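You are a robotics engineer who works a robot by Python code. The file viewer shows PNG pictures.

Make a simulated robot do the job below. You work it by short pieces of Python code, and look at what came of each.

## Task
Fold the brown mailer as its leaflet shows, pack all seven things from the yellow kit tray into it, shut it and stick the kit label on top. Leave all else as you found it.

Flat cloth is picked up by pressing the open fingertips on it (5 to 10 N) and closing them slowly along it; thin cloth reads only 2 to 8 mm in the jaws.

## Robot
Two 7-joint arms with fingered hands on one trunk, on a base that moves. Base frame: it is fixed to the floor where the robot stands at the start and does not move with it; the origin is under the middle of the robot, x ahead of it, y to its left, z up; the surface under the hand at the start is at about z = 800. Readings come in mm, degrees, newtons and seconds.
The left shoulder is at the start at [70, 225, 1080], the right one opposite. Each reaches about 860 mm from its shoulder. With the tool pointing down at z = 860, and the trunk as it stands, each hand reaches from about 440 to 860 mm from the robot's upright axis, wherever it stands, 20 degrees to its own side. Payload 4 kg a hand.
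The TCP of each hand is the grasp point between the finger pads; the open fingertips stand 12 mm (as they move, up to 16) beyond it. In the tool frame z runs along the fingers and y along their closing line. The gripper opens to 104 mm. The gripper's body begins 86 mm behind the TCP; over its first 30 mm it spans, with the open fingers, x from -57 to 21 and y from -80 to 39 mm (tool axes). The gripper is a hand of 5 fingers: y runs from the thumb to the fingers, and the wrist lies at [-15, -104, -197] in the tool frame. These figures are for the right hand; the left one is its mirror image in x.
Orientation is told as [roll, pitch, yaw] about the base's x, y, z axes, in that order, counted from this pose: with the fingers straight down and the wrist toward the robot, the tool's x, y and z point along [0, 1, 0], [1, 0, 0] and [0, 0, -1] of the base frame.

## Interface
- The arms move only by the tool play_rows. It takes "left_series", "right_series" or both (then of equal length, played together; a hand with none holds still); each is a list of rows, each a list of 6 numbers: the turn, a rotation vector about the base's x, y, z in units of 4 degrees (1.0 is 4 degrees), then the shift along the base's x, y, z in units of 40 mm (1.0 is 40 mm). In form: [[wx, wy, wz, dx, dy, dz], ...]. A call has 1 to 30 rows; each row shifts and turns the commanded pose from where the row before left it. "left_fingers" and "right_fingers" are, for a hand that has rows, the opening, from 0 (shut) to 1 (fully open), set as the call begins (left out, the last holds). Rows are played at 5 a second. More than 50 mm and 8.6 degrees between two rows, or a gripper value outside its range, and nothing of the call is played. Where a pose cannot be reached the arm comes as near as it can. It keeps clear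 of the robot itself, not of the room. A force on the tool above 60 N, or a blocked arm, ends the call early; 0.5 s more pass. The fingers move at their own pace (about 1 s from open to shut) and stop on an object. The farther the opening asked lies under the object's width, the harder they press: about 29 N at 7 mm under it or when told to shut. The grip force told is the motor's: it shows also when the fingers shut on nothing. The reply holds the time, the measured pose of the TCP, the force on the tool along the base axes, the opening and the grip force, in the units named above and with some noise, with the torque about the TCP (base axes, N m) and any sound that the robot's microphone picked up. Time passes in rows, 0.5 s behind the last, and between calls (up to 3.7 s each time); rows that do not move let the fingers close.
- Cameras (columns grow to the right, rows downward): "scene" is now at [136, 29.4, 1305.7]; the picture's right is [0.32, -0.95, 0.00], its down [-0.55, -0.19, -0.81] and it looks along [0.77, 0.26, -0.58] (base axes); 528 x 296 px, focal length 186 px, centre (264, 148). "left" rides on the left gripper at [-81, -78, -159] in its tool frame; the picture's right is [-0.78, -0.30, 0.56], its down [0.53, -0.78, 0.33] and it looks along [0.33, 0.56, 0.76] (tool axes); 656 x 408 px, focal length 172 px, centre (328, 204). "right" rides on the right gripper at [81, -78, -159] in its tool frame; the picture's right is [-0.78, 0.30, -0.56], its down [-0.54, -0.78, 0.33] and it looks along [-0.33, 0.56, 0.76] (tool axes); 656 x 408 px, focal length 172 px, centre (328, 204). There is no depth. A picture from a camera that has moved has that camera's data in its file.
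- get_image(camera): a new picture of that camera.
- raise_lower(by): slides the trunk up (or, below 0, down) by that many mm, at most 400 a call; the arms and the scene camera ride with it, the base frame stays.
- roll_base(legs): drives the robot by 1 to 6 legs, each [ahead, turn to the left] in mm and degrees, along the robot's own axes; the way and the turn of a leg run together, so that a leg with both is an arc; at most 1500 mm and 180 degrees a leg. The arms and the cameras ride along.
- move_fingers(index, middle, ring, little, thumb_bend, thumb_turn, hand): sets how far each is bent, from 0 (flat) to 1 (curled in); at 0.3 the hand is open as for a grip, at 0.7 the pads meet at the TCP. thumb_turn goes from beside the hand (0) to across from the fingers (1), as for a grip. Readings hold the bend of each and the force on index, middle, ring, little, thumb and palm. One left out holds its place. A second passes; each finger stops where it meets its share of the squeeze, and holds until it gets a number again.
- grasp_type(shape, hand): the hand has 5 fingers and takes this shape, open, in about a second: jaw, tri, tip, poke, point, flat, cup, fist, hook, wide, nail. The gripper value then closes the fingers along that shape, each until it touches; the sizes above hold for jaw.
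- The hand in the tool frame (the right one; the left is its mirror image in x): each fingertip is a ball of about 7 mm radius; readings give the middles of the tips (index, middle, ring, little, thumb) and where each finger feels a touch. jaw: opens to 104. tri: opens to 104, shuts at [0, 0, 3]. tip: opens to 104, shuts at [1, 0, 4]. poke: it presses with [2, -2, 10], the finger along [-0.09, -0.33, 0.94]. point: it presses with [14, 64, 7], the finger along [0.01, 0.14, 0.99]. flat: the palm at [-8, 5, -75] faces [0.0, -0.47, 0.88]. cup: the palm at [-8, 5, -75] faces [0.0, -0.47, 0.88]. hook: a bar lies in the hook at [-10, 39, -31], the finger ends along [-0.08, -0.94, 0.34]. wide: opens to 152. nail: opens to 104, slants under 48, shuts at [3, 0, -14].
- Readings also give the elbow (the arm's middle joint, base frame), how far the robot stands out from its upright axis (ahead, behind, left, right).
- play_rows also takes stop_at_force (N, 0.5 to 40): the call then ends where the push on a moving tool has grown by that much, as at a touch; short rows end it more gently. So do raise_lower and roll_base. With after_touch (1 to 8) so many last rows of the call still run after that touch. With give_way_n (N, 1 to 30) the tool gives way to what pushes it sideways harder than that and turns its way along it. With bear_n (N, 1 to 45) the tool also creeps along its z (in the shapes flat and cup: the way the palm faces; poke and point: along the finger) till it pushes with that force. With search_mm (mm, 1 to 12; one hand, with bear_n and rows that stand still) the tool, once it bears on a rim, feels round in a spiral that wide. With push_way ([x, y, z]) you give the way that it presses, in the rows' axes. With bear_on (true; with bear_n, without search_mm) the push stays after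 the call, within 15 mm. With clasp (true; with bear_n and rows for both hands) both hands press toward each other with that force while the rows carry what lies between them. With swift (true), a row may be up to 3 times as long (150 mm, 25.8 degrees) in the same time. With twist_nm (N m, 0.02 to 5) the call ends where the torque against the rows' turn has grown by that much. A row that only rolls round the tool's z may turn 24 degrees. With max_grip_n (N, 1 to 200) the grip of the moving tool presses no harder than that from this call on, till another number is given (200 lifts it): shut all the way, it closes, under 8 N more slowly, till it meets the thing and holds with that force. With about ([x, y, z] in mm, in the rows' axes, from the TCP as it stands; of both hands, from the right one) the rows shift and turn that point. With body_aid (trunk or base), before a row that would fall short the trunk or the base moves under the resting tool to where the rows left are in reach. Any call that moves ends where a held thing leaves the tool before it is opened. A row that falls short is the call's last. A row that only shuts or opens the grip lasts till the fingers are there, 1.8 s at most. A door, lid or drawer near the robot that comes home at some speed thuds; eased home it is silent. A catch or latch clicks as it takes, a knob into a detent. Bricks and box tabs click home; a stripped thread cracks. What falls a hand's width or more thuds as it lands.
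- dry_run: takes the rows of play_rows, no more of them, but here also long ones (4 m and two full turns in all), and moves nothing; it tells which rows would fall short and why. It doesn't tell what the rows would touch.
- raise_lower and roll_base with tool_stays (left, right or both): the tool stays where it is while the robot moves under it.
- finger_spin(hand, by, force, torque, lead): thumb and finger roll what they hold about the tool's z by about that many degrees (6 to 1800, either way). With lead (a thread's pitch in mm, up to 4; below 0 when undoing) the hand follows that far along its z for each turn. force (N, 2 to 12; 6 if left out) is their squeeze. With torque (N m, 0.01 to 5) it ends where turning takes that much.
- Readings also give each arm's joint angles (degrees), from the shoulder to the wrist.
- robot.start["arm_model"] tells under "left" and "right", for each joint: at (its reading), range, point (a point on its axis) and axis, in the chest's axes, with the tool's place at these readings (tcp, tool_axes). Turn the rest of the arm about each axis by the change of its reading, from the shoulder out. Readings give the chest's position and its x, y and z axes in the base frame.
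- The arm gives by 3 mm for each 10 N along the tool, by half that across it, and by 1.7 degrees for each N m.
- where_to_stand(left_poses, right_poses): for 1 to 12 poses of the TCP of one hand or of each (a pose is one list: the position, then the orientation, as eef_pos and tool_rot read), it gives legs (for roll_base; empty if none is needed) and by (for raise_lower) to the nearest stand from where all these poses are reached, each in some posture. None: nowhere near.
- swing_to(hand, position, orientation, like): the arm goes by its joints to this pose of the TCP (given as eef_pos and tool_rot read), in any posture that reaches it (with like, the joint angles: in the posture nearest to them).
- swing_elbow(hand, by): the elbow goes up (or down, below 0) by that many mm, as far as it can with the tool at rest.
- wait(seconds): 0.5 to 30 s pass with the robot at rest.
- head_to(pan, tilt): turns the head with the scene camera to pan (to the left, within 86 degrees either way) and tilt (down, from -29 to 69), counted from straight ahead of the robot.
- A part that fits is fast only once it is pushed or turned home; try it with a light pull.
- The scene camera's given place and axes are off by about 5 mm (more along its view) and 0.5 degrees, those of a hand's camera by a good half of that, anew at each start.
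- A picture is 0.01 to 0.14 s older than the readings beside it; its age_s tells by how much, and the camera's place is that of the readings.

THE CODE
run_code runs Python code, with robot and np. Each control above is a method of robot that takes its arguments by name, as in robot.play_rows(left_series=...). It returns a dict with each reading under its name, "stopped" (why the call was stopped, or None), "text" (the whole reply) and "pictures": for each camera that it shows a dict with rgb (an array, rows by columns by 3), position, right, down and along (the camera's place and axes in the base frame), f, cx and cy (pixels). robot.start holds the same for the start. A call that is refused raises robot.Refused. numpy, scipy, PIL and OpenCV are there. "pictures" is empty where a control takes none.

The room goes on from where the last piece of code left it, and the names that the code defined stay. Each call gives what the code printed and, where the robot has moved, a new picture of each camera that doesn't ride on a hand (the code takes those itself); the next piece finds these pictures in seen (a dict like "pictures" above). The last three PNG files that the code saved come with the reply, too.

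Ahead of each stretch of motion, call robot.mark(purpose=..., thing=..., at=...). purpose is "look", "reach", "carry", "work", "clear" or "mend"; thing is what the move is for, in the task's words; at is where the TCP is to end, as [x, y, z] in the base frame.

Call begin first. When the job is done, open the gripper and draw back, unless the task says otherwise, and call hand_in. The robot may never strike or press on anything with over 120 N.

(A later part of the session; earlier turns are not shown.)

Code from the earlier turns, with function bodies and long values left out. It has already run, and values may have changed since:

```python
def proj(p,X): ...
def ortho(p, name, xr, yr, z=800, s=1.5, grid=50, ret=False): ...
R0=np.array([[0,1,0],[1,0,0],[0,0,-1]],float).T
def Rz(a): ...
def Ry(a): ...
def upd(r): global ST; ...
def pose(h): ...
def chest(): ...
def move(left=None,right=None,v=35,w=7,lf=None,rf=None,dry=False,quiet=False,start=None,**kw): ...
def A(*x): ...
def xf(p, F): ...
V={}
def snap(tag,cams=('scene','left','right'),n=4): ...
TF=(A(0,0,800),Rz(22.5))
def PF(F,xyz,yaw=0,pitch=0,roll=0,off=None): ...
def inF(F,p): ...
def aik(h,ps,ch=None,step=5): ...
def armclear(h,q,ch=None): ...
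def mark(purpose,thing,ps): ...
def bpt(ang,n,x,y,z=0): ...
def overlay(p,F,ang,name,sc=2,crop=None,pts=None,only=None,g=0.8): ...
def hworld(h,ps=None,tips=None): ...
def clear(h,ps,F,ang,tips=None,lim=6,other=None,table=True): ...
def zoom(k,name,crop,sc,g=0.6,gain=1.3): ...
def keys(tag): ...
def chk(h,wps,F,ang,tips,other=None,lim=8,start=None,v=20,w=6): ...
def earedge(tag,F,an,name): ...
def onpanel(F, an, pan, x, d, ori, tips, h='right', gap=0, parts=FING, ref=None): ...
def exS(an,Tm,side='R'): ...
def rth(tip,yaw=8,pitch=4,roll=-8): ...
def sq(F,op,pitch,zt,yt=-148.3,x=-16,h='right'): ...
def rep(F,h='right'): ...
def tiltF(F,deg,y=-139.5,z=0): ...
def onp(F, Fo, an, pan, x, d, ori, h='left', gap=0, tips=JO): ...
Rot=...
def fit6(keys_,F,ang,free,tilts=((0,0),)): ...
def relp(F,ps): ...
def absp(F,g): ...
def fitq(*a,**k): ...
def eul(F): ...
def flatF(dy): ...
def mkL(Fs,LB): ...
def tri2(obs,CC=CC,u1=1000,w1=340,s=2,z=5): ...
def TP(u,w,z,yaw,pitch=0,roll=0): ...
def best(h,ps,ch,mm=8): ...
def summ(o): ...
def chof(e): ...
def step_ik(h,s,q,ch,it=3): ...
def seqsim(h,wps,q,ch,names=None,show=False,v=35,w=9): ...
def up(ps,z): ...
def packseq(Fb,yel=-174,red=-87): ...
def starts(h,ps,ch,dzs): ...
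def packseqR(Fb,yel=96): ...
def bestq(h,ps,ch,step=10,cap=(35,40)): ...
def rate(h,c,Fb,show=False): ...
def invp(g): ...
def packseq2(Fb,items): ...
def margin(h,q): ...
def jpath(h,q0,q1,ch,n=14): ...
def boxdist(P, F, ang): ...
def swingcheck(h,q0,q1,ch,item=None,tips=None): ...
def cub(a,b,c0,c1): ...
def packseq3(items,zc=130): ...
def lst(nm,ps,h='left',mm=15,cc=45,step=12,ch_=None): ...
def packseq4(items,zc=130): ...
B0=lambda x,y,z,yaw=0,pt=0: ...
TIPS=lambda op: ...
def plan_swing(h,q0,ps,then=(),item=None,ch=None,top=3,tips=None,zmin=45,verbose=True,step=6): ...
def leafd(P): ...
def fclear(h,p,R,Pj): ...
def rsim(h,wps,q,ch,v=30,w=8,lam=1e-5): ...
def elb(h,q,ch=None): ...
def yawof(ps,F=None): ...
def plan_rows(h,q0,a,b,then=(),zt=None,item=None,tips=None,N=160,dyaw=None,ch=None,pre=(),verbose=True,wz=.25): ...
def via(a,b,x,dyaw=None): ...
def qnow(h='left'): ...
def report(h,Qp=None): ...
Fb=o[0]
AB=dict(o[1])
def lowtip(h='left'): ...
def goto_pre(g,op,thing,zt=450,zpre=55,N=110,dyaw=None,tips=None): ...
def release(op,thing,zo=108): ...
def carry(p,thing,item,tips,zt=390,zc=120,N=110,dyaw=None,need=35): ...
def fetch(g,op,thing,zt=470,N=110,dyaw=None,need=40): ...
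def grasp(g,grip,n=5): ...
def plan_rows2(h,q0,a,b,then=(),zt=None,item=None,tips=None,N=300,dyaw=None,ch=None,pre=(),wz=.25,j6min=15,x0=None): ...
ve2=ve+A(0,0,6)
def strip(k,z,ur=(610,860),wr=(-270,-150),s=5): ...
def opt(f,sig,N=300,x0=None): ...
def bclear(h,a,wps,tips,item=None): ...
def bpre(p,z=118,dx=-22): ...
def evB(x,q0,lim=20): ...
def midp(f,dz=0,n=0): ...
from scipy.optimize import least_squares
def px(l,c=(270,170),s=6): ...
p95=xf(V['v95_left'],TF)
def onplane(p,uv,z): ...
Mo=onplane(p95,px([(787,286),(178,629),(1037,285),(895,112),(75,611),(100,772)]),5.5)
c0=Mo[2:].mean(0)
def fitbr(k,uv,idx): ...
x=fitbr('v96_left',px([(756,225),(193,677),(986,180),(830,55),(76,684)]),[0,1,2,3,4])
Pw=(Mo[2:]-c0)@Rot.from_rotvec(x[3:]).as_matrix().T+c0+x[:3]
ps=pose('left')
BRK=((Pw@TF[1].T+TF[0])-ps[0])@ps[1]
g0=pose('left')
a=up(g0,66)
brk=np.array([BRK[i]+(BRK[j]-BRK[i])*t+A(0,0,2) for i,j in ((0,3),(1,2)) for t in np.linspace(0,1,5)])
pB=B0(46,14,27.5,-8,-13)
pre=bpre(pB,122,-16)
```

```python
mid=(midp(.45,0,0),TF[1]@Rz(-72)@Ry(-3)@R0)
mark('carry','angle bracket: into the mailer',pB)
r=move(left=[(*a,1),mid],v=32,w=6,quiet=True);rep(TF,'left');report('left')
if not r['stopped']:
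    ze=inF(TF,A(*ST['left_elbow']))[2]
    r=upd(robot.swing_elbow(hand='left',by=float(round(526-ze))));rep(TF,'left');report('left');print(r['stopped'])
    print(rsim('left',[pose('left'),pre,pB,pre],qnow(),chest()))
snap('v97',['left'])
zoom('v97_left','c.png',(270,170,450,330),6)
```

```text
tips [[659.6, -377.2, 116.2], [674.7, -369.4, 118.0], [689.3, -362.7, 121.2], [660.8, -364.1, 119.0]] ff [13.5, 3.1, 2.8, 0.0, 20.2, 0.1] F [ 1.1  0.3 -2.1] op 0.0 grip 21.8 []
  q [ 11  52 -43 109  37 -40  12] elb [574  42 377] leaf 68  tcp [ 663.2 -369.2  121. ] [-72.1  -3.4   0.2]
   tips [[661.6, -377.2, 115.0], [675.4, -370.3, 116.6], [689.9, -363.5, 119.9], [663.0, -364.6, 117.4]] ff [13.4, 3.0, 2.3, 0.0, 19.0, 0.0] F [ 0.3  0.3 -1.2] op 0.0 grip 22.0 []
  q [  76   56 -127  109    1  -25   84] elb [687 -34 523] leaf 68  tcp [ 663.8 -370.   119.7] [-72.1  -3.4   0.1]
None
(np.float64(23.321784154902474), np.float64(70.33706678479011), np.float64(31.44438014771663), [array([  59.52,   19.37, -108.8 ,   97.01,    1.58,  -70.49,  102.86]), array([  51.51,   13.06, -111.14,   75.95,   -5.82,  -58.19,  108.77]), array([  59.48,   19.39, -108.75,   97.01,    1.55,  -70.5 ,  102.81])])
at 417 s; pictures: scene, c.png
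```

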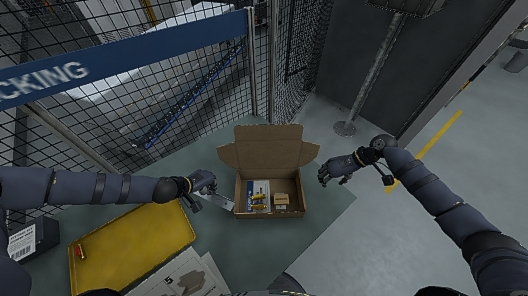

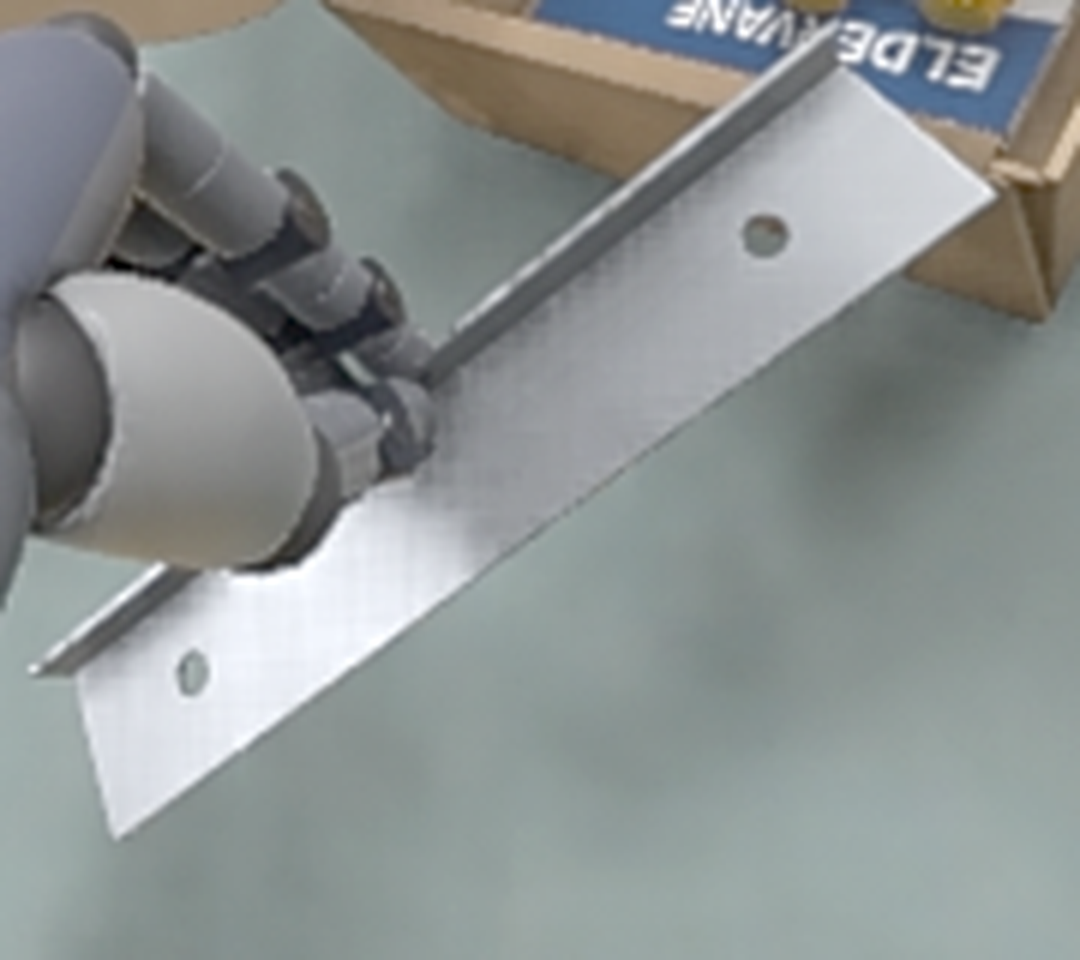

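```python
pB=B0(47,14,28,-7,-13);pre=bpre(pB,122,-14)
r=move(left=[pre,up(pB,66),(*up(pB,40),1),(*pB,2)],v=34,w=6.5,quiet=True);rep(Fb,'left');report('left');print(r['stopped'],np.round(inF(Fb,pose('left')[0]),1))
snap('v98')
zoom('v98_left','c.png',(230,130,470,350),4)
zoom('v98_right','b.png',(260,70,420,250),5)
```

```text
tips [[52.0, 9.2, 27.6], [54.0, 25.7, 29.2], [53.6, 42.6, 29.8], [42.3, 16.7, 26.9]] ff [14.2, 2.9, 3.9, 0.0, 26.9, 0.1] F [0.2 1.2 1.7] op 0.0 grip 22.3 []
  q [  53   13 -112   76   -4  -59  110] elb [ 609 -237  380] leaf 75  tcp [ 591.8 -576.    30.1] [-43.9 -12.6   0. ]
None [47.1 15.3 30.1]
at 419 s; pictures: scene, c.png, b.png
```

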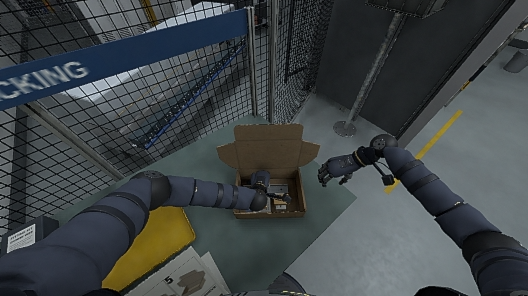

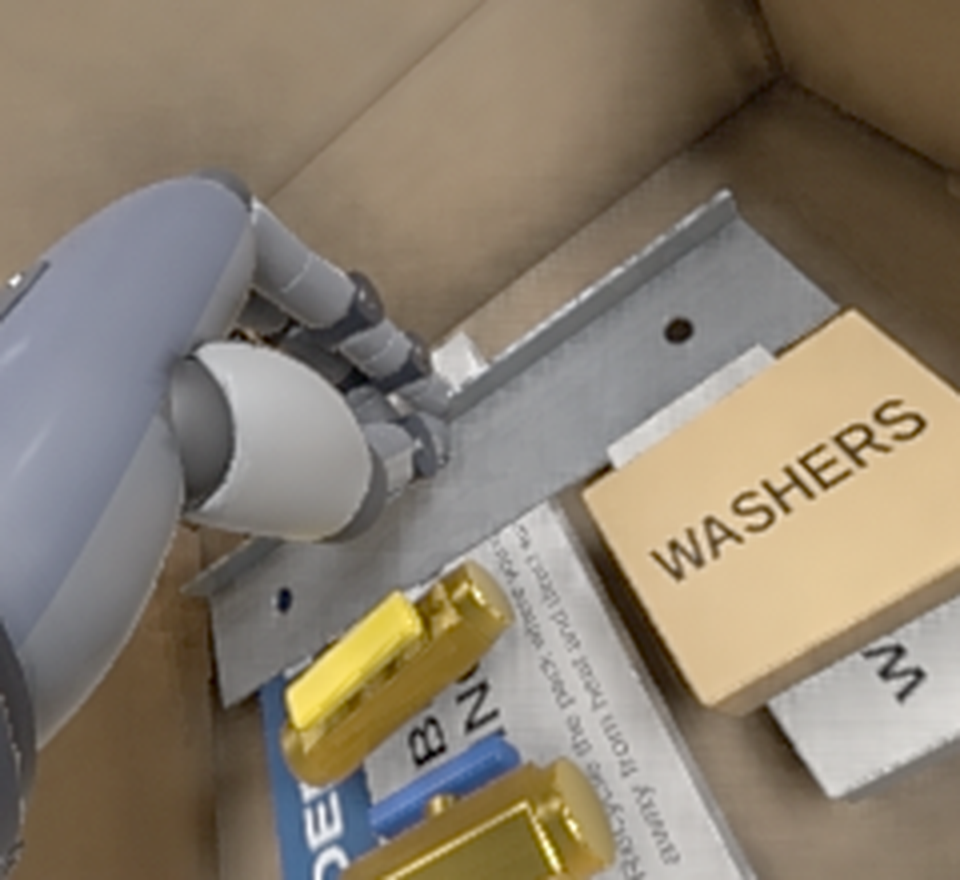

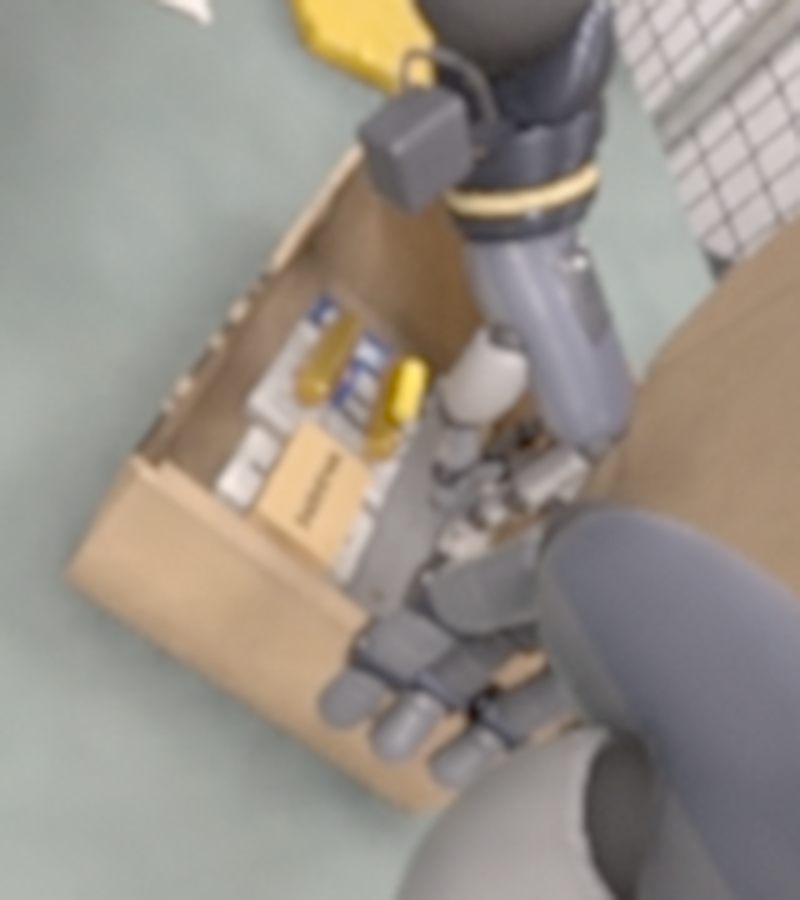

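```python
ortho(xf(V['v94_scene'],TF),'a.png',(750,890),(60,190),z=13,s=6,grid=20)
for pt in (0,-10,10):
    gR=TP(809,121.5,17,2,pt);lst('red pitch %d'%pt,up(gR,50),mm=12,cc=35,step=10)
gR=TP(809,121.5,17,2,0)
p0=pose('left');a0=bpre(p0,118,-14)
q1=rsim('left',[p0,a0],qnow(),chest())[3][-1]
vR,QR=plan_rows2('left',q1,a0,up(gR,52),[gR,up(gR,60)],tips=TIPS(.6),zt=470,N=200,wz=.2)
print([np.round(q).astype(int) for q in QR],np.round(inF(TF,vR[0])),np.round(yawof(vR)))
pR=PF(Fb,(26,45,29),-90,0,5)
v2,Q2=plan_rows2('left',QR[2],up(gR,60),up(pR,126),[pR,up(pR,110)],item=ve2,tips=TIPS(.5),pre=[gR],N=200,zt=400,wz=.1)
print([np.round(q).astype(int) for q in Q2],np.round(inF(TF,v2[0])),np.round(yawof(v2)),clear('left',pR,Fb,AB,TIPS(.6),lim=12))
```

```text
red pitch 0
     [-38  49  22  74  50 -25  19] mg 28 leaf 52 [438 148 407]
     [-41  54  16  74  48 -20  30] mg 25 leaf 71 [455 158 430]
     [-44  60  10  74  43 -16  44] mg 22 leaf 88 [474 163 453]
     [-45  66   3  74  30 -12  65] mg 21 leaf 105 [495 164 475]
     [-41  77 -18  74 -20 -11 132] mg 25 leaf 133 [542 151 512]
     [-24  82 -42  74 -38 -14 158] mg 14 leaf 145 [566 138 525]
     [  55   28  134   74  -21  -61 -103] mg 13 leaf 160 [ 655 -128  409]
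     [ 50  25 128  74 -17 -63 -96] mg 19 leaf 137 [ 638 -137  385]
     [ 45  21 122  74 -12 -65 -89] mg 25 leaf 111 [ 619 -143  362]
     [ 39  19 115  74  -6 -66 -83] mg 32 leaf 85 [ 597 -143  340]
     [ 34  16 109  74  -1 -66 -76] mg 38 leaf 55 [ 574 -139  321]
red pitch -10
     [-44  52  15  76   5 -11  72] mg 22 leaf 46 [435 160 426]
     [-46  57   8  76 -19 -12 104] mg 20 leaf 63 [457 166 448]
     [-47  63   1  76 -35 -15 129] mg 19 leaf 78 [481 167 469]
     [-46  69  -8  76 -44 -19 145] mg 20 leaf 92 [506 163 487]
     [-42  75 -20  76 -48 -23 158] mg 14 leaf 105 [532 155 503]
     [  46   22  130   76   -1  -67 -103] mg 17 leaf 117 [ 623 -141  367]
     [ 41  19 124  76   4 -67 -97] mg 23 leaf 91 [ 602 -147  345]
     [ 36  16 118  76   9 -66 -90] mg 29 leaf 60 [ 578 -148  324]
red pitch 10
     [-30  48  26  69  56 -41   6] mg 36 leaf 53 [455 129 386]
     [-33  53  20  69  60 -37  11] mg 33 leaf 73 [466 142 410]
     [-36  58  14  69  64 -31  16] mg 30 leaf 93 [480 150 433]
     [-38  63   7  69  68 -26  21] mg 28 leaf 112 [497 155 455]
     [-39  69   0  69  71 -21  26] mg 27 leaf 130 [516 155 477]
     [-37  74 -10  69  74 -15  32] mg 29 leaf 146 [536 150 497]
     [ 57  30 132  69 -38 -57 -92] mg 15 leaf 173 [ 663 -121  423]
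     [ 52  27 125  69 -33 -60 -86] mg 22 leaf 152 [ 649 -129  400]
     [ 47  24 119  69 -27 -63 -81] mg 28 leaf 128 [ 632 -134  377]
     [ 42  22 113  69 -22 -66 -75] mg 34 leaf 103 [ 613 -134  355]
     [ 36  20 107  69 -16 -68 -69] mg 40 leaf 78 [ 593 -130  336]
     [ 31  19 100  69 -10 -69 -63] mg 42 leaf 51 [ 572 -121  318]
  via [ 7 21 80 -2 11] mg -7 leaf 75 j6 17 box 14 [ 18  86 -90  76 -44 -17 171] [585 127 544]
[array([  41,   45,  -77,   99,   40, -118,  147]), array([ 17,  85, -90,  74, -45, -17, 173]), array([ 15,  79, -89,  66, -51, -17, 179]), array([ 18,  86, -90,  76, -44, -17, 171])] [ 688. -221.  122.] [59. -8. 11.]
  via [ 7 39 21 25 22] mg 24 leaf 79 j6 18 box 17 [ 56  29 -88  81  87 -40 -50] [ 656 -163  415]
[array([ 46,  65, -82, 115,  35, -78,  45]), array([ 57,  30, -87,  83,  86, -41, -47]), array([ 48,  22, -86,  65,  92, -36, -65]), array([ 56,  29, -88,  81,  87, -40, -50])] [ 708. -211.  149.] [-41.  25.  25.]
at 419 s; pictures: a.png
```

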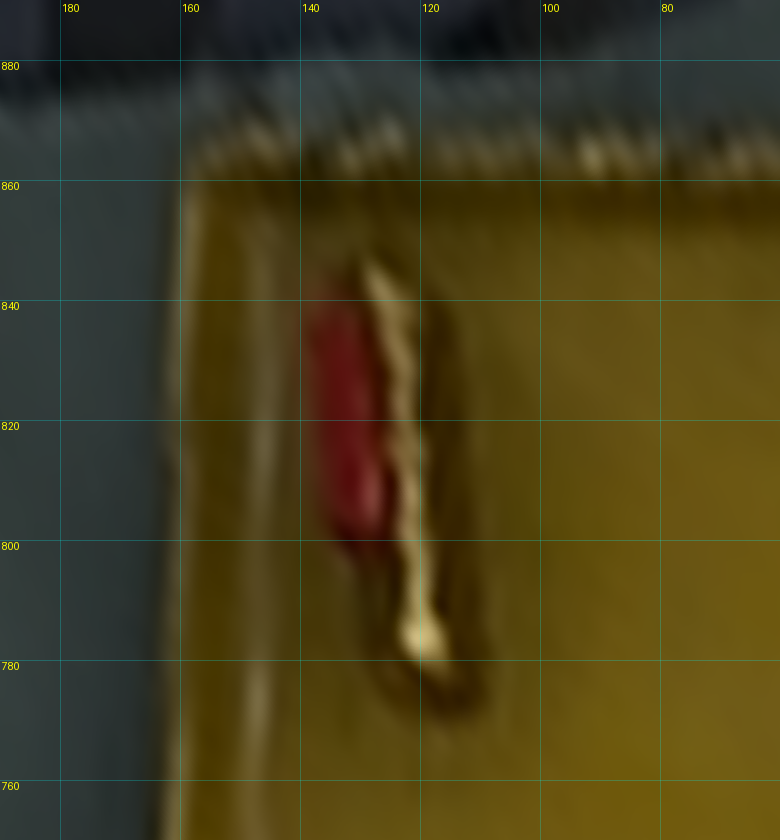

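```python
for ro,pt in ((-15,0),(-15,4),(15,0),(15,4)):
    gR=TP(809,121.5,17,2,pt,ro);print('roll',ro,'pitch',pt)
    for m,q,el,wr in aik('left',up(gR,55),chest(),step=10)[0]:
        if q[5]<-10 and -45<q[2]<40 and margin('left',q)>12: print('    ',np.round(q).astype(int),'mg %.0f leaf %.0f'%(margin('left',q),armclear('left',q)[0]),np.round(inF(TF,el)).astype(int))
    for za in (118,150):
        a0=bpre(p0,za,-14);q1=rsim('left',[p0,a0],qnow(),chest())[3][-1]
        plan_swing('left',q1,up(gR,70),[gR],tips=TIPS(.6),top=2)
```

```text
roll -15 pitch 0
     [-29  39  39  64  80 -38 -22] mg 37 leaf 16 [423 111 356]
     [-33  43  33  64  87 -33 -21] mg 33 leaf 29 [428 128 376]
     [-36  47  27  64  96 -28 -21] mg 30 leaf 44 [436 142 397]
     [-39  52  21  64 106 -22 -24] mg 27 leaf 60 [448 152 418]
     [-42  57  14  64 121 -17 -30] mg 24 leaf 76 [463 160 439]
     [-44  62   7  64 142 -13 -44] mg 22 leaf 91 [481 163 459]
     [ -43   72  -11   64 -151  -12  -95] mg 13 leaf 118 [521 158 493]
     [ -37   77  -25   64 -126  -16 -112] mg 29 leaf 129 [542 150 506]
  sc -119 [ -49   77  -10   67 -132  -14 -108] mg 17 leaf 103/31 box -9 zmin -10 dev 117 tilt 100 [533 158 516]
  sc -152 [-30  38  41  67  77 -40 -19] mg 36 leaf -2/-16 box -9 zmin -30 dev 107 tilt 34 [417 114 358]
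  sc -87 [ -49   77  -10   67 -132  -14 -108] mg 17 leaf 103/39 box -9 zmin 3 dev 128 tilt 103 [533 158 516]
  sc -118 [-30  38  41  67  77 -40 -19] mg 36 leaf -2/-14 box -8 zmin -15 dev 113 tilt 34 [417 114 358]
roll -15 pitch 4
     [-27  40  38  62  76 -43 -19] mg 39 leaf 23 [435 111 359]
     [-31  44  32  62  84 -37 -17] mg 35 leaf 38 [440 127 378]
     [-34  49  26  62  92 -32 -17] mg 32 leaf 53 [448 140 399]
     [-37  53  20  62 102 -27 -18] mg 29 leaf 69 [459 150 420]
     [-40  58  13  62 114 -22 -22] mg 26 leaf 85 [473 157 440]
     [-42  63   6  62 130 -17 -31] mg 24 leaf 101 [489 160 460]
     [ -33   78  -28   62 -147  -15  -90] mg 17 leaf 140 [548 146 507]
  sc -78 [  -5   85  -68   66 -116  -20 -109] mg 37 leaf 132/63 box -9 zmin -9 dev 136 tilt 99 [578 132 537]
  sc -107 [ -31   83  -38   66 -126  -17 -103] mg 16 leaf 121/51 box -9 zmin -13 dev 123 tilt 99 [565 141 532]
  sc -2 [  34   85 -112   66 -108  -23 -112] mg 32 leaf 147/92 box -10 zmin 25 dev 181 tilt 103 [590 122 541]
  sc -48 [  -5   85  -68   66 -116  -20 -109] mg 37 leaf 132/72 box -9 zmin 2 dev 146 tilt 101 [578 132 537]
roll 15 pitch 0
     [-24  30  37  81  18 -44   8] mg 42 leaf -8 [404  75 321]
     [-28  35  31  81  19 -42  17] mg 38 leaf 6 [410 100 343]
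     [-32  41  25  81  19 -40  27] mg 34 leaf 24 [421 121 366]
     [-35  47  20  81  18 -38  37] mg 31 leaf 43 [435 138 391]
     [-38  53  14  81  17 -36  48] mg 28 leaf 63 [453 150 417]
     [-40  59   8  81  16 -34  59] mg 26 leaf 85 [474 157 442]
     [-41  65   2  81  13 -32  71] mg 25 leaf 103 [497 159 466]
     [-41  71  -7  81  10 -31  84] mg 25 leaf 121 [522 156 488]
     [-35  77 -20  81   6 -30  97] mg 31 leaf 136 [547 147 508]
  sc 23 [  65   86 -135   84   -2  -30  124] mg 10 leaf 155/96 box -9 zmin 26 dev 126 tilt 15 [599 116 554]
  sc -98 [  7  87 -72  84   1 -30 116] mg 54 leaf 136/66 box -11 zmin -38 dev 118 tilt 15 [584 128 546]
  sc 42 [  65   86 -135   84   -2  -30  124] mg 10 leaf 155/105 box -9 zmin 35 dev 129 tilt 15 [599 116 554]
  sc -66 [  7  87 -72  84   1 -30 116] mg 54 leaf 136/72 box -8 zmin -27 dev 121 tilt 15 [584 128 546]
roll 15 pitch 4
     [-22  32  36  79  20 -49   6] mg 44 leaf -6 [416  74 322]
     [-26  37  31  79  22 -46  14] mg 40 leaf 11 [422  99 344]
     [-30  42  25  79  24 -44  22] mg 36 leaf 31 [432 119 367]
     [-33  48  20  79  25 -41  31] mg 33 leaf 51 [446 136 392]
     [-36  54  14  79  25 -38  41] mg 30 leaf 72 [463 148 418]
     [-38  60   8  79  25 -36  51] mg 28 leaf 93 [482 155 443]
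     [-39  66   1  79  23 -33  61] mg 27 leaf 113 [504 157 467]
     [-39  72  -8  79  21 -30  73] mg 27 leaf 132 [528 153 490]
     [-33  78 -21  79  17 -28  86] mg 33 leaf 147 [552 145 510]
  sc -76 [ 21  87 -85  82  11 -26 106] mg 56 leaf 151/76 box -9 zmin -31 dev 115 tilt 16 [587 126 549]
  sc -92 [-28  38  32  82  23 -48  15] mg 38 leaf -3/-18 box -10 zmin -2 dev 112 tilt 16 [420 106 350]
  sc -54 [ 21  87 -85  82  11 -26 106] mg 56 leaf 151/84 box -8 zmin -21 dev 118 tilt 16 [587 126 549]
  sc -68 [-28  38  32  82  23 -48  15] mg 38 leaf -3/-15 box -10 zmin 10 dev 120 tilt 16 [420 106 350]
at 419 s; pictures: none, as the robot has not moved
```

```python
gR=TP(803,121,17,2,0,14)
a0=bpre(p0,118,-14);q1=rsim('left',[p0,a0],qnow(),chest())[3][-1]
vR,QR=plan_rows2('left',q1,a0,up(gR,52),[gR,up(gR,60)],tips=TIPS(.6),zt=500,N=220,wz=.1)
print([np.round(q).astype(int) for q in QR],np.round(inF(TF,vR[0])),np.round(yawof(vR)))
pR=PF(Fb,(26,45,29),-90,0,10)
v2,Q2=plan_rows2('left',QR[2],up(gR,60),up(pR,126),[pR,up(pR,110)],item=ve2,tips=TIPS(.5),pre=[gR],N=200,zt=400,wz=.1)
print([np.round(q).astype(int) for q in Q2],np.round(inF(TF,v2[0])),np.round(yawof(v2)),clear('left',pR,Fb,AB,TIPS(.6),lim=12))
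```

```text
via [-35  15   4  12  -2] mg 24 leaf 72 j6 29 box 15 [  52   85 -123   83   -5  -29  128] [598 116 547]
[array([  66,   67, -114,  113,   20,  -59,  100]), array([  50,   84, -122,   81,   -7,  -29,  130]), array([  45,   77, -123,   74,  -11,  -29,  140]), array([  52,   85, -123,   83,   -5,  -29,  128])] [ 725. -234.  116.] [-17.   6.   5.]
  via [-11  67 -13  13 -14] mg 24 leaf 75 j6 22 box 15 [  63   30 -102   85   85  -28  -43] [ 672 -169  448]
[array([ 62,  84, -99, 116,  73, -35,  -2]), array([  64,   31, -100,   87,   84,  -30,  -41]), array([ 53,  24, -99,  69,  93, -25, -60]), array([  63,   30, -102,   85,   85,  -28,  -43])] [ 688. -206.  176.] [-76.  13.  -2.]
at 419 s; pictures: none, as the robot has not moved
```

```python
p0=pose('left');z=p0[0][2]-800
mark('clear','angle bracket: let go in the mailer',a0)
r=move(left=[(*bpre(p0,z-1,0),2),(*bpre(p0,z+16,-3),1),(*bpre(p0,88,-12),2)],lf=.1,quiet=True);rep(Fb,'left')
if not r['stopped']:
    mark('reach','red valve in the kit tray',gR)
    r=move(left=[(*a0,1),vR,up(gR,52)],lf=.56,v=44,w=8,quiet=True);report('left',QR[1]);print(r['stopped'],ST['left_opening'],ST['left_fingertips'])
snap('v99')
ortho(xf(V['v99_left'],TF),'a.png',(740,890),(60,190),z=13,s=6,grid=20)
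ortho(xf(V['v99_scene'],Fb),'b.png',(-100,100),(-140,140),z=15,s=3,grid=20)
zoom('v99_left','c.png',None,2)
```

```text
tips [[47.8, 8.6, 85.1], [49.1, 25.8, 85.5], [50.9, 41.2, 89.0], [17.9, 18.1, 79.8]] ff [0.1, 0.0, 0.1, 0.1, 0.0, 0.1] F [ 1.7 -0.8  0.4] op 15.6 grip 0.0 []
  q [  46   84 -118   82   -6  -29  129] elb [596 117 539] leaf 154 pred [  50   84 -122   81   -7  -29  130] tcp [803.4 120.4  51.2] [ 2.  -0.1 13.8]
None 87.0 [[-5.7, 48.4, 4.8], [10.5, 49.5, 3.8], [26.8, 49.7, -0.2], [41.9, 50.6, -14.5], [0.3, -51.4, 2.5]]
at 426 s; pictures: scene, a.png, b.png, c.png
```

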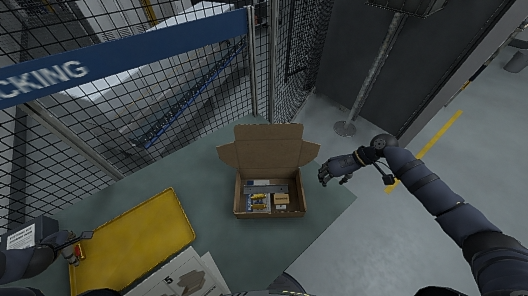

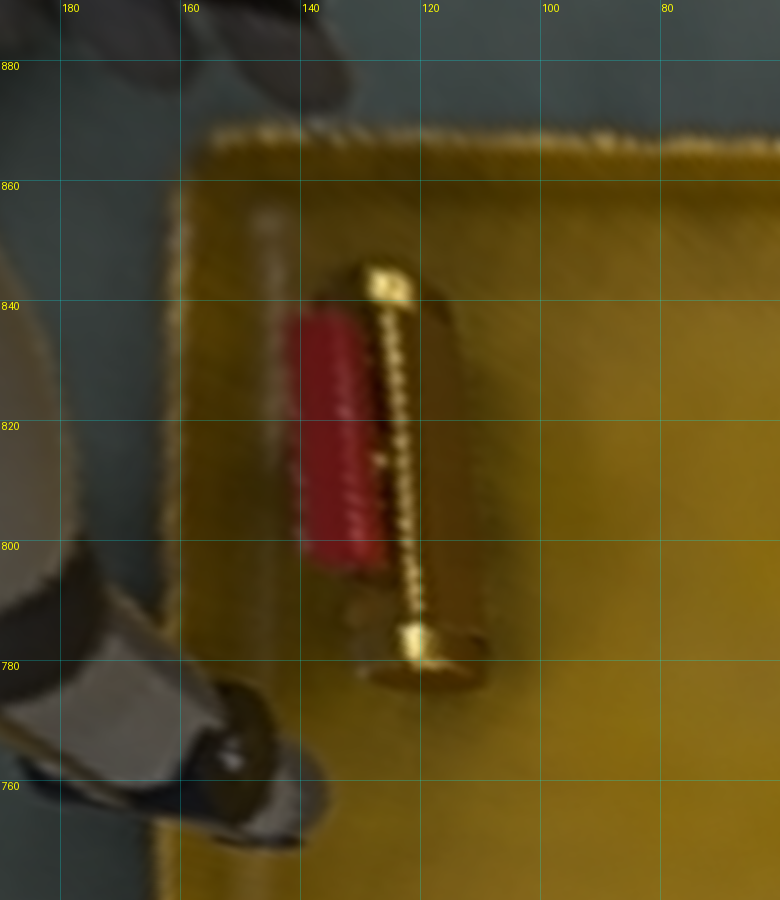

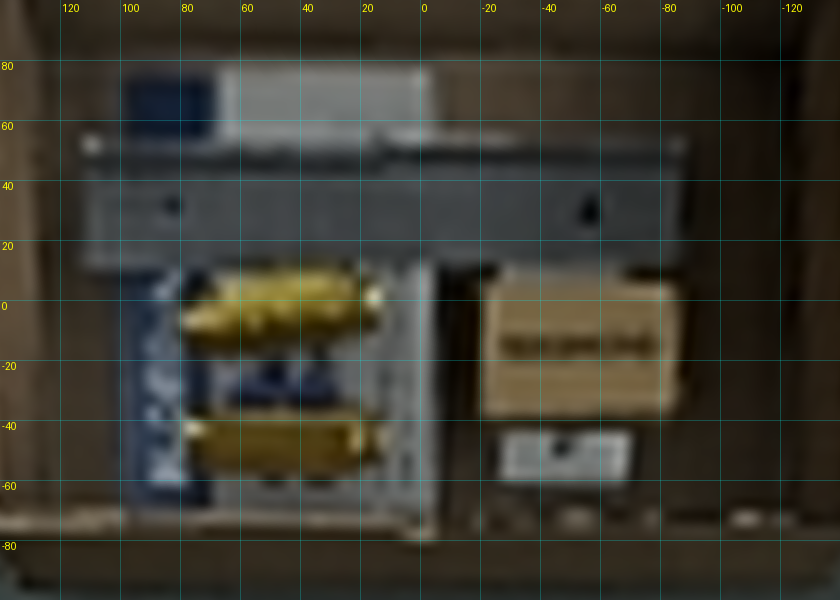

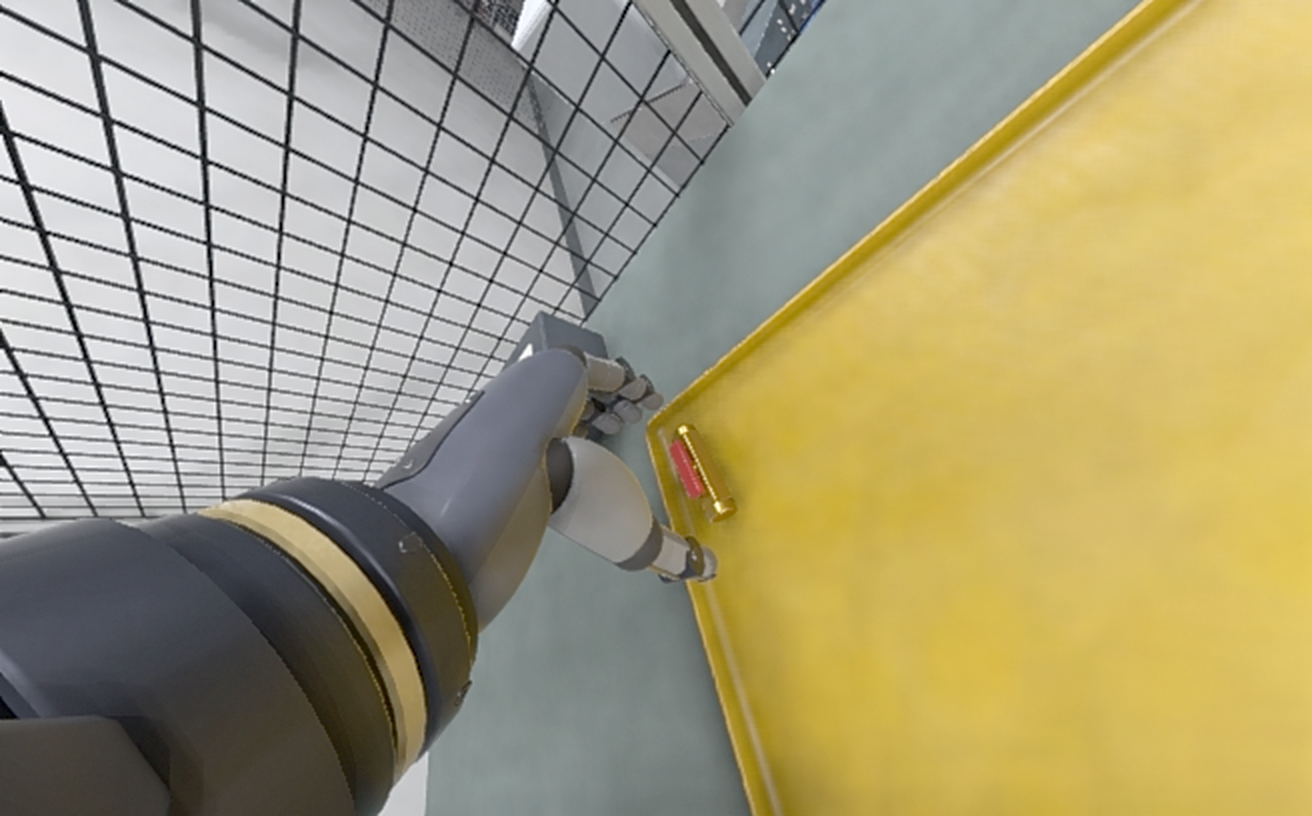

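```python
gR=TP(806.5,121.2,18,4,0,13)
r=move(left=[(*up(gR,34),1),(*up(gR,24),1),(*gR,2)],lf=.5,quiet=True);print(np.round(ST['left_contact_force'],1),r['stopped'],np.round(inF(TF,pose('left')[0]),1));rep(TF,'left')
if not r['stopped'] and ST['left_contact_force'][2]<9 and max(ST['left_finger forces'])<7:
    r=upd(robot.play_rows(left_series=[[0.]*6]*5,left_fingers=0.0,max_grip_n=18));rep(TF,'left');print(ST['left_fingertips'],ST['left_touch'])
snap('v100',['left'])
zoom('v100_left','c.png',(280,170,400,290),8)
```

```text
[-0.2 -0.7  0.3] None [806.1 119.3  18.4]
   tips [[852.5, 116.4, 13.8], [850.0, 133.2, 16.7], [849.5, 149.0, 24.2], [760.0, 116.1, 15.4]] ff [0.1, 0.1, 0.0, 0.0, 0.1, 0.1] F [-0.5 -0.6  0.3] op 76.2 grip 0.0 []
   tips [[845.8, 116.5, 13.5], [843.0, 133.8, 17.0], [837.4, 146.8, 24.7], [771.4, 116.9, 15.8]] ff [10.0, 6.2, 0.1, 0.0, 16.1, 0.0] F [-0.1 -0.2  0.1] op 57.1 grip 18.1 []
[[-6.0, 39.5, 3.8], [11.8, 37.9, 4.3], [26.5, 33.2, -0.1], [43.3, 34.2, -11.8], [-0.1, -34.7, 2.5]] [[-6.1, 34.1, 3.7], [10.9, 33.9, 4.5], None, None, [-0.4, -30.8, 2.8]]
at 429 s; pictures: scene, c.png
```

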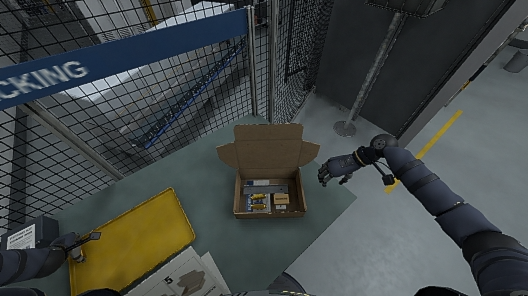

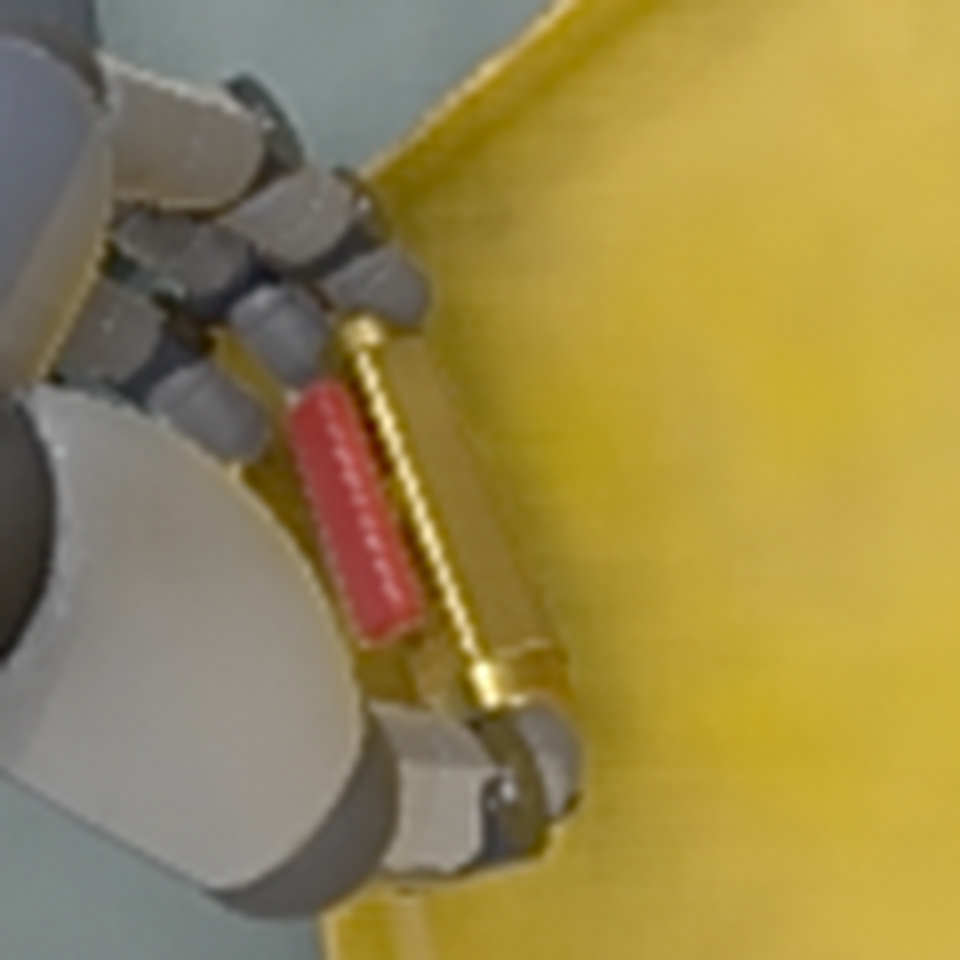

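```python
g0=pose('left');a=up(g0,62)
pR=PF(Fb,(27,48,27),-90,0,11)
v2,Q2=plan_rows2('left',qnow(),a,up(pR,126),[pR,up(pR,110)],item=ve2,tips=TIPS(.5),pre=[g0],N=200,zt=400,wz=.1,x0=(-11,60,-13,10,-10))
M,C,_,_=rsim('left',[g0,a,v2,up(pR,126),pR],qnow(),chest());print(M,C,[np.round(q).astype(int) for q in Q2],np.round(inF(TF,v2[0])),np.round(yawof(v2)),clear('left',pR,Fb,AB,TIPS(.6),lim=10))
f0=A(*ST['left_fingertips'][0],*ST['left_fingertips'][1],*ST['left_fingertips'][4])
if M>12 and C>45:
    mark('carry','red valve: into the mailer',pR)
    r=move(left=[(*up(g0,27),1),(*up(g0,42),1)],quiet=True);rep(TF,'left')
    f1=A(*ST['left_fingertips'][0],*ST['left_fingertips'][1],*ST['left_fingertips'][4]);print(np.round(f1-f0,1))
    if not r['stopped'] and np.abs(f1-f0).max()<2.5:
        r=move(left=[(*a,1),v2,up(pR,126),up(pR,42),(*pR,2)],v=38,w=7.5,quiet=True);rep(Fb,'left');report('left',Q2[2]);print(r['stopped'])
snap('v101')
zoom('v101_left','c.png',(260,120,440,320),5)
zoom('v101_right','b.png',(260,70,420,250),5)
```

```text
via [-16  60 -26  13  -9] mg 25 leaf 68 j6 22 box 15 [  62   31 -100   85   83  -29  -42] [ 671 -163  442]
24.732931932784112 68.22062568144159 [array([ 61,  84, -98, 117,  71, -35, -13]), array([ 63,  32, -98,  88,  81, -31, -40]), array([ 53,  24, -97,  70,  91, -25, -60]), array([  62,   31, -100,   85,   83,  -29,  -42])] [ 685. -205.  170.] [-87.  13.   3.] 
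   tips [[845.6, 116.9, 38.3], [844.6, 134.6, 42.5], [837.2, 147.2, 49.5], [771.3, 116.1, 40.4]] ff [10.4, 6.2, 0.0, 0.1, 16.9, 0.0] F [ 0.2  0.1 -2.1] op 56.4 grip 17.9 []
[ 0.   0.   0.   0.4  1.8 -0.6 -1.2  0.  -0.1]
   tips [[20.3, 9.6, 25.6], [37.5, 10.5, 28.0], [52.4, 15.8, 35.7], [26.5, 82.2, 27.4]] ff [9.5, 7.3, 0.1, 0.1, 17.6, 0.1] F [-0.7  1.4  3.5] op 56.3 grip 17.9 []
  q [ 52  25 -96  70  90 -25 -59] elb [ 639 -179  392] leaf 124 pred [ 53  24 -97  70  91 -25 -60] tcp [ 594.4 -537.3   30.2] [-126.8    0.    11.2]
None
at 436 s; pictures: scene, c.png, b.png
```

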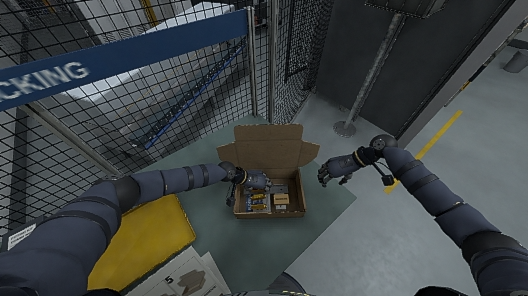

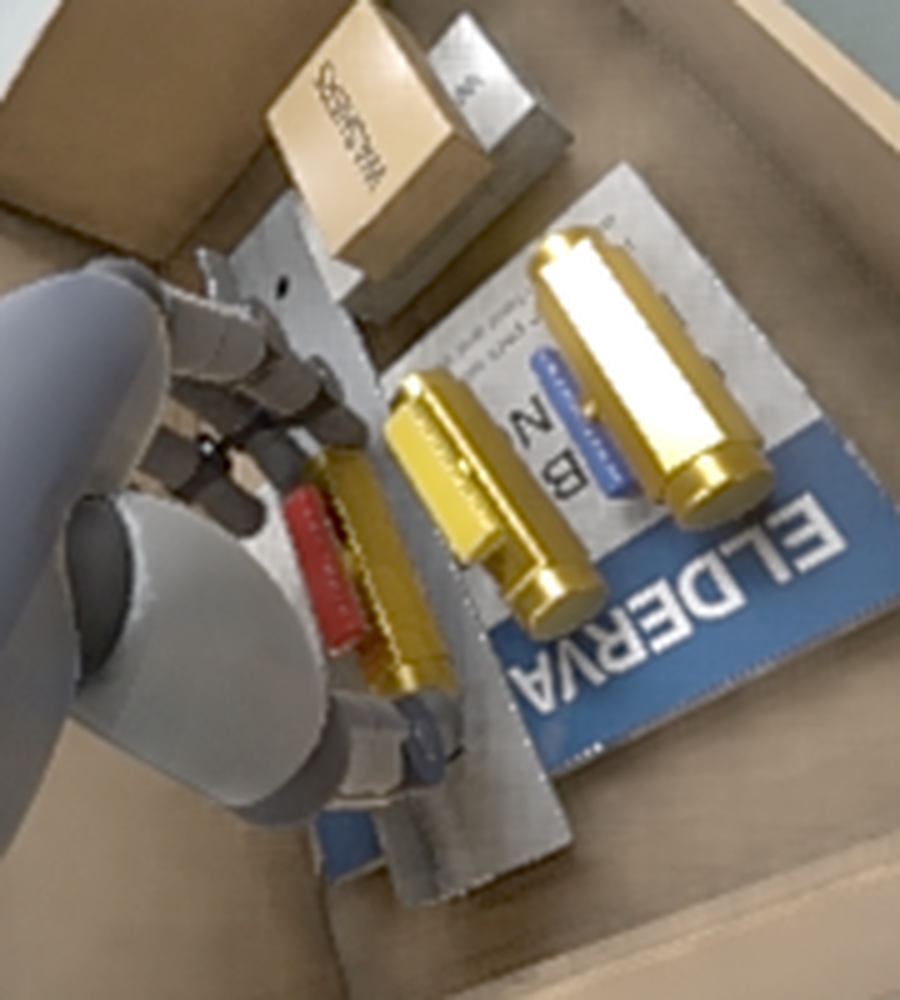

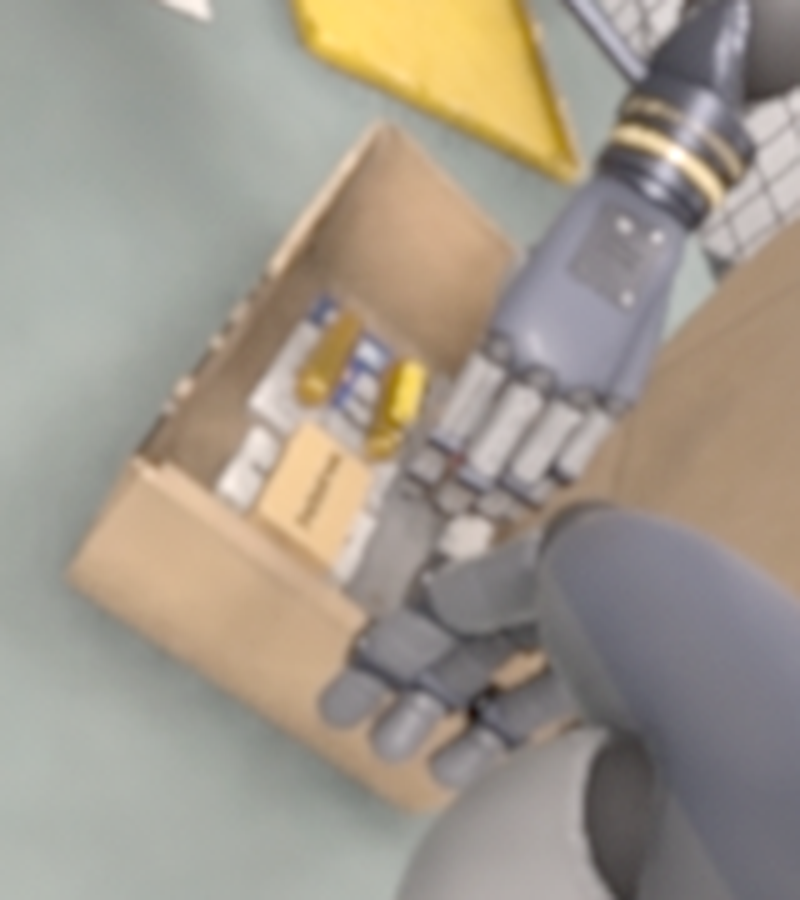

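```python
I=(np.zeros(3),np.eye(3))
for op in (.5,):
    n,C,r=hworld('right',I,TIPS(op))
    for a_,c_,r_ in zip(n,C,r): print(a_,np.round(c_).astype(int),r_,end=' | ')
print();print(np.round(TIPS(0),1),np.round(TIPS(.5),1),np.round(TIPS(1),1))
an=dict(AB,T=60,dL=90,dR=90,lid=0)
for k,pt in (('lid',(353,0)),('T',(431,0)),('dL',(320,201)),('dR',(320,-201))): print(k,np.round(bpt(an,k,*pt),1))
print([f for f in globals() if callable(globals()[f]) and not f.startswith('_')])
o=fitq(keys('v99'),Fb,dict(AB,T=0,dL=0,dR=0),['B','lid','T','dL','dR','F']);print(o[4])
o2=fitq(keys('v101'),Fb,dict(AB,T=0,dL=0,dR=0),['B','lid','T','dL','dR','F']);print(o2[4])
overlay(V['v99_scene'],o[0],o[1],'a.png',6,(200,110,340,230))
```

```text
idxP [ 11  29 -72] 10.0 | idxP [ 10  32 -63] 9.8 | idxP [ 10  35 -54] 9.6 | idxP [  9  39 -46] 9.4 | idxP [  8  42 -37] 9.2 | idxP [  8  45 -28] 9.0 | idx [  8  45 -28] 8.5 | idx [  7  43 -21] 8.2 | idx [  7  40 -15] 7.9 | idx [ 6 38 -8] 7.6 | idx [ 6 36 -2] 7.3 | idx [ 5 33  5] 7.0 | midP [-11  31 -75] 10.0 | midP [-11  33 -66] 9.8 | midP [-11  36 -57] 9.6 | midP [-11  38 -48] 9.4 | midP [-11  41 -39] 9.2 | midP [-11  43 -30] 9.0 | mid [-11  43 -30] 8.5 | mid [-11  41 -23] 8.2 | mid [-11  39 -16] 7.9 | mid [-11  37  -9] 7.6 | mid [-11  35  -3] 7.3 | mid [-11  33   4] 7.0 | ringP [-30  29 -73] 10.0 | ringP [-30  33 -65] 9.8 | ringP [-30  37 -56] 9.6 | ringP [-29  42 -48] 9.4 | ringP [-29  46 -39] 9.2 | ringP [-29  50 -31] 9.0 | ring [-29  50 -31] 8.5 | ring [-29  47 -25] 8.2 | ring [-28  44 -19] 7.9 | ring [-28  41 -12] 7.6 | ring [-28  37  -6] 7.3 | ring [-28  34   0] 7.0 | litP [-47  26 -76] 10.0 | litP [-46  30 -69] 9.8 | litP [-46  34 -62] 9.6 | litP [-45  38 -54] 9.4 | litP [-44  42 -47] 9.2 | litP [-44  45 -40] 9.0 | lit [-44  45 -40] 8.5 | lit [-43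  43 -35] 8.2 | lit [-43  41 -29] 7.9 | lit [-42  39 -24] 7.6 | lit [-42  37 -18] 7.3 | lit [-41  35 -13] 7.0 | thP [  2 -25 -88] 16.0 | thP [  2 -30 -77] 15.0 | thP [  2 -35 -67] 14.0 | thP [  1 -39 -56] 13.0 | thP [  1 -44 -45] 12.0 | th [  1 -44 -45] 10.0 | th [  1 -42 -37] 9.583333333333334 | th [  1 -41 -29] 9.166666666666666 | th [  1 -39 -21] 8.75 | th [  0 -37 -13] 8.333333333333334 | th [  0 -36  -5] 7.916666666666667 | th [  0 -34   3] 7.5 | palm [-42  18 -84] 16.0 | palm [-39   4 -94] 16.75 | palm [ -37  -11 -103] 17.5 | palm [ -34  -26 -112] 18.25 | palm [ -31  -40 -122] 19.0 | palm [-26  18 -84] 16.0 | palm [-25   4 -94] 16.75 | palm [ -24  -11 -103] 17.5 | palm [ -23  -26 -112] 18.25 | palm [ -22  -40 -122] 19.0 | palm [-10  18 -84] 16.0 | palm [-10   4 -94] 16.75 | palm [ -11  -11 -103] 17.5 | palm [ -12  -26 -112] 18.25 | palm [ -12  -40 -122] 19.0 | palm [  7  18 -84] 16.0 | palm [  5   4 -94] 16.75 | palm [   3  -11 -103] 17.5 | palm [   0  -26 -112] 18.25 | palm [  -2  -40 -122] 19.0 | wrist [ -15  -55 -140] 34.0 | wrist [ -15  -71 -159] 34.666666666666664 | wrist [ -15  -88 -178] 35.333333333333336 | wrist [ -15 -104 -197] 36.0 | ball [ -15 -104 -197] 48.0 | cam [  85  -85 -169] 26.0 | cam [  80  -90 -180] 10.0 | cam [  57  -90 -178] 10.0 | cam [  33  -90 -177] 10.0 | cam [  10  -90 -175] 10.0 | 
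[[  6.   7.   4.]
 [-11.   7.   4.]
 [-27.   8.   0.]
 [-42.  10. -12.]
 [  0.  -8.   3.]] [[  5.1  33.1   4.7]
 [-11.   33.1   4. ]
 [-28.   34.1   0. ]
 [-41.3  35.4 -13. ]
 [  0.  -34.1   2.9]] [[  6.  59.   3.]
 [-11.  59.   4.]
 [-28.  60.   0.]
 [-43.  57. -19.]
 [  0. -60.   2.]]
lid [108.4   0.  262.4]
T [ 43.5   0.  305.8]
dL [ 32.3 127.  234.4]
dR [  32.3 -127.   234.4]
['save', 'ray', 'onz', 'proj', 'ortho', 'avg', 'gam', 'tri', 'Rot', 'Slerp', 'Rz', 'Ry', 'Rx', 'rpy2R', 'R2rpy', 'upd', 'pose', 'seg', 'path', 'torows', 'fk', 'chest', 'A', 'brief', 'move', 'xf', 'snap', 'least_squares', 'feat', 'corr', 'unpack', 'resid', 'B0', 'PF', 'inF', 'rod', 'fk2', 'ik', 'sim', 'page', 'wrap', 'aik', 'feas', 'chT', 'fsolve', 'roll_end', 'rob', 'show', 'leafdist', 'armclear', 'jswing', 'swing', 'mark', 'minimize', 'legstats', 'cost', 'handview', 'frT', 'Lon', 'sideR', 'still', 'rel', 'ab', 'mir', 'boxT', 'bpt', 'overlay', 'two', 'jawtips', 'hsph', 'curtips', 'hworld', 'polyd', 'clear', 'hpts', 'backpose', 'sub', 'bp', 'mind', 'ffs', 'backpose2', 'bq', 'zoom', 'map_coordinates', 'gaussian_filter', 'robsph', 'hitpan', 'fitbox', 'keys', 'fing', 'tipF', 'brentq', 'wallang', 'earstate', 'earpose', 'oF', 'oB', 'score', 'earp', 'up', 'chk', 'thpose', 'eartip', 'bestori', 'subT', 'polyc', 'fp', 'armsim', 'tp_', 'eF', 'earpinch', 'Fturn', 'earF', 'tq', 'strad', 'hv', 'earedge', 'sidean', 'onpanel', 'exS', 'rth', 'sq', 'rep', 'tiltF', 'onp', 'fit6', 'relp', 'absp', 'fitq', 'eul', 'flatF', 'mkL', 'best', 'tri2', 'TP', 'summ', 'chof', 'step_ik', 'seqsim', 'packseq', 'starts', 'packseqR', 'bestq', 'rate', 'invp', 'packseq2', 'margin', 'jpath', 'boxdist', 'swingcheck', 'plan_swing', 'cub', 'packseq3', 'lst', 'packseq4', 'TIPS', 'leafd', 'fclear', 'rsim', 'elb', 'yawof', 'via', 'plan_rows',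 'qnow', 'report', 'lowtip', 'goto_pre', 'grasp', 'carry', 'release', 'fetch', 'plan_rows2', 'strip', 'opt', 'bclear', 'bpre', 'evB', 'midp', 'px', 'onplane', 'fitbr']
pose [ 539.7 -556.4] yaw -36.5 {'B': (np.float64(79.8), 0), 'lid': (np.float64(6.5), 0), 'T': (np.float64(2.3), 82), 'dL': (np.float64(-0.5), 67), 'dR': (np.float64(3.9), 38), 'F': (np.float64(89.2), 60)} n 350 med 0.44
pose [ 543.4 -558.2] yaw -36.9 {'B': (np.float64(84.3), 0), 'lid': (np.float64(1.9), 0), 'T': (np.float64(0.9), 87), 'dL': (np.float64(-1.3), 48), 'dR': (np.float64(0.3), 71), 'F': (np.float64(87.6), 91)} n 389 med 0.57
at 436 s; pictures: a.png
```

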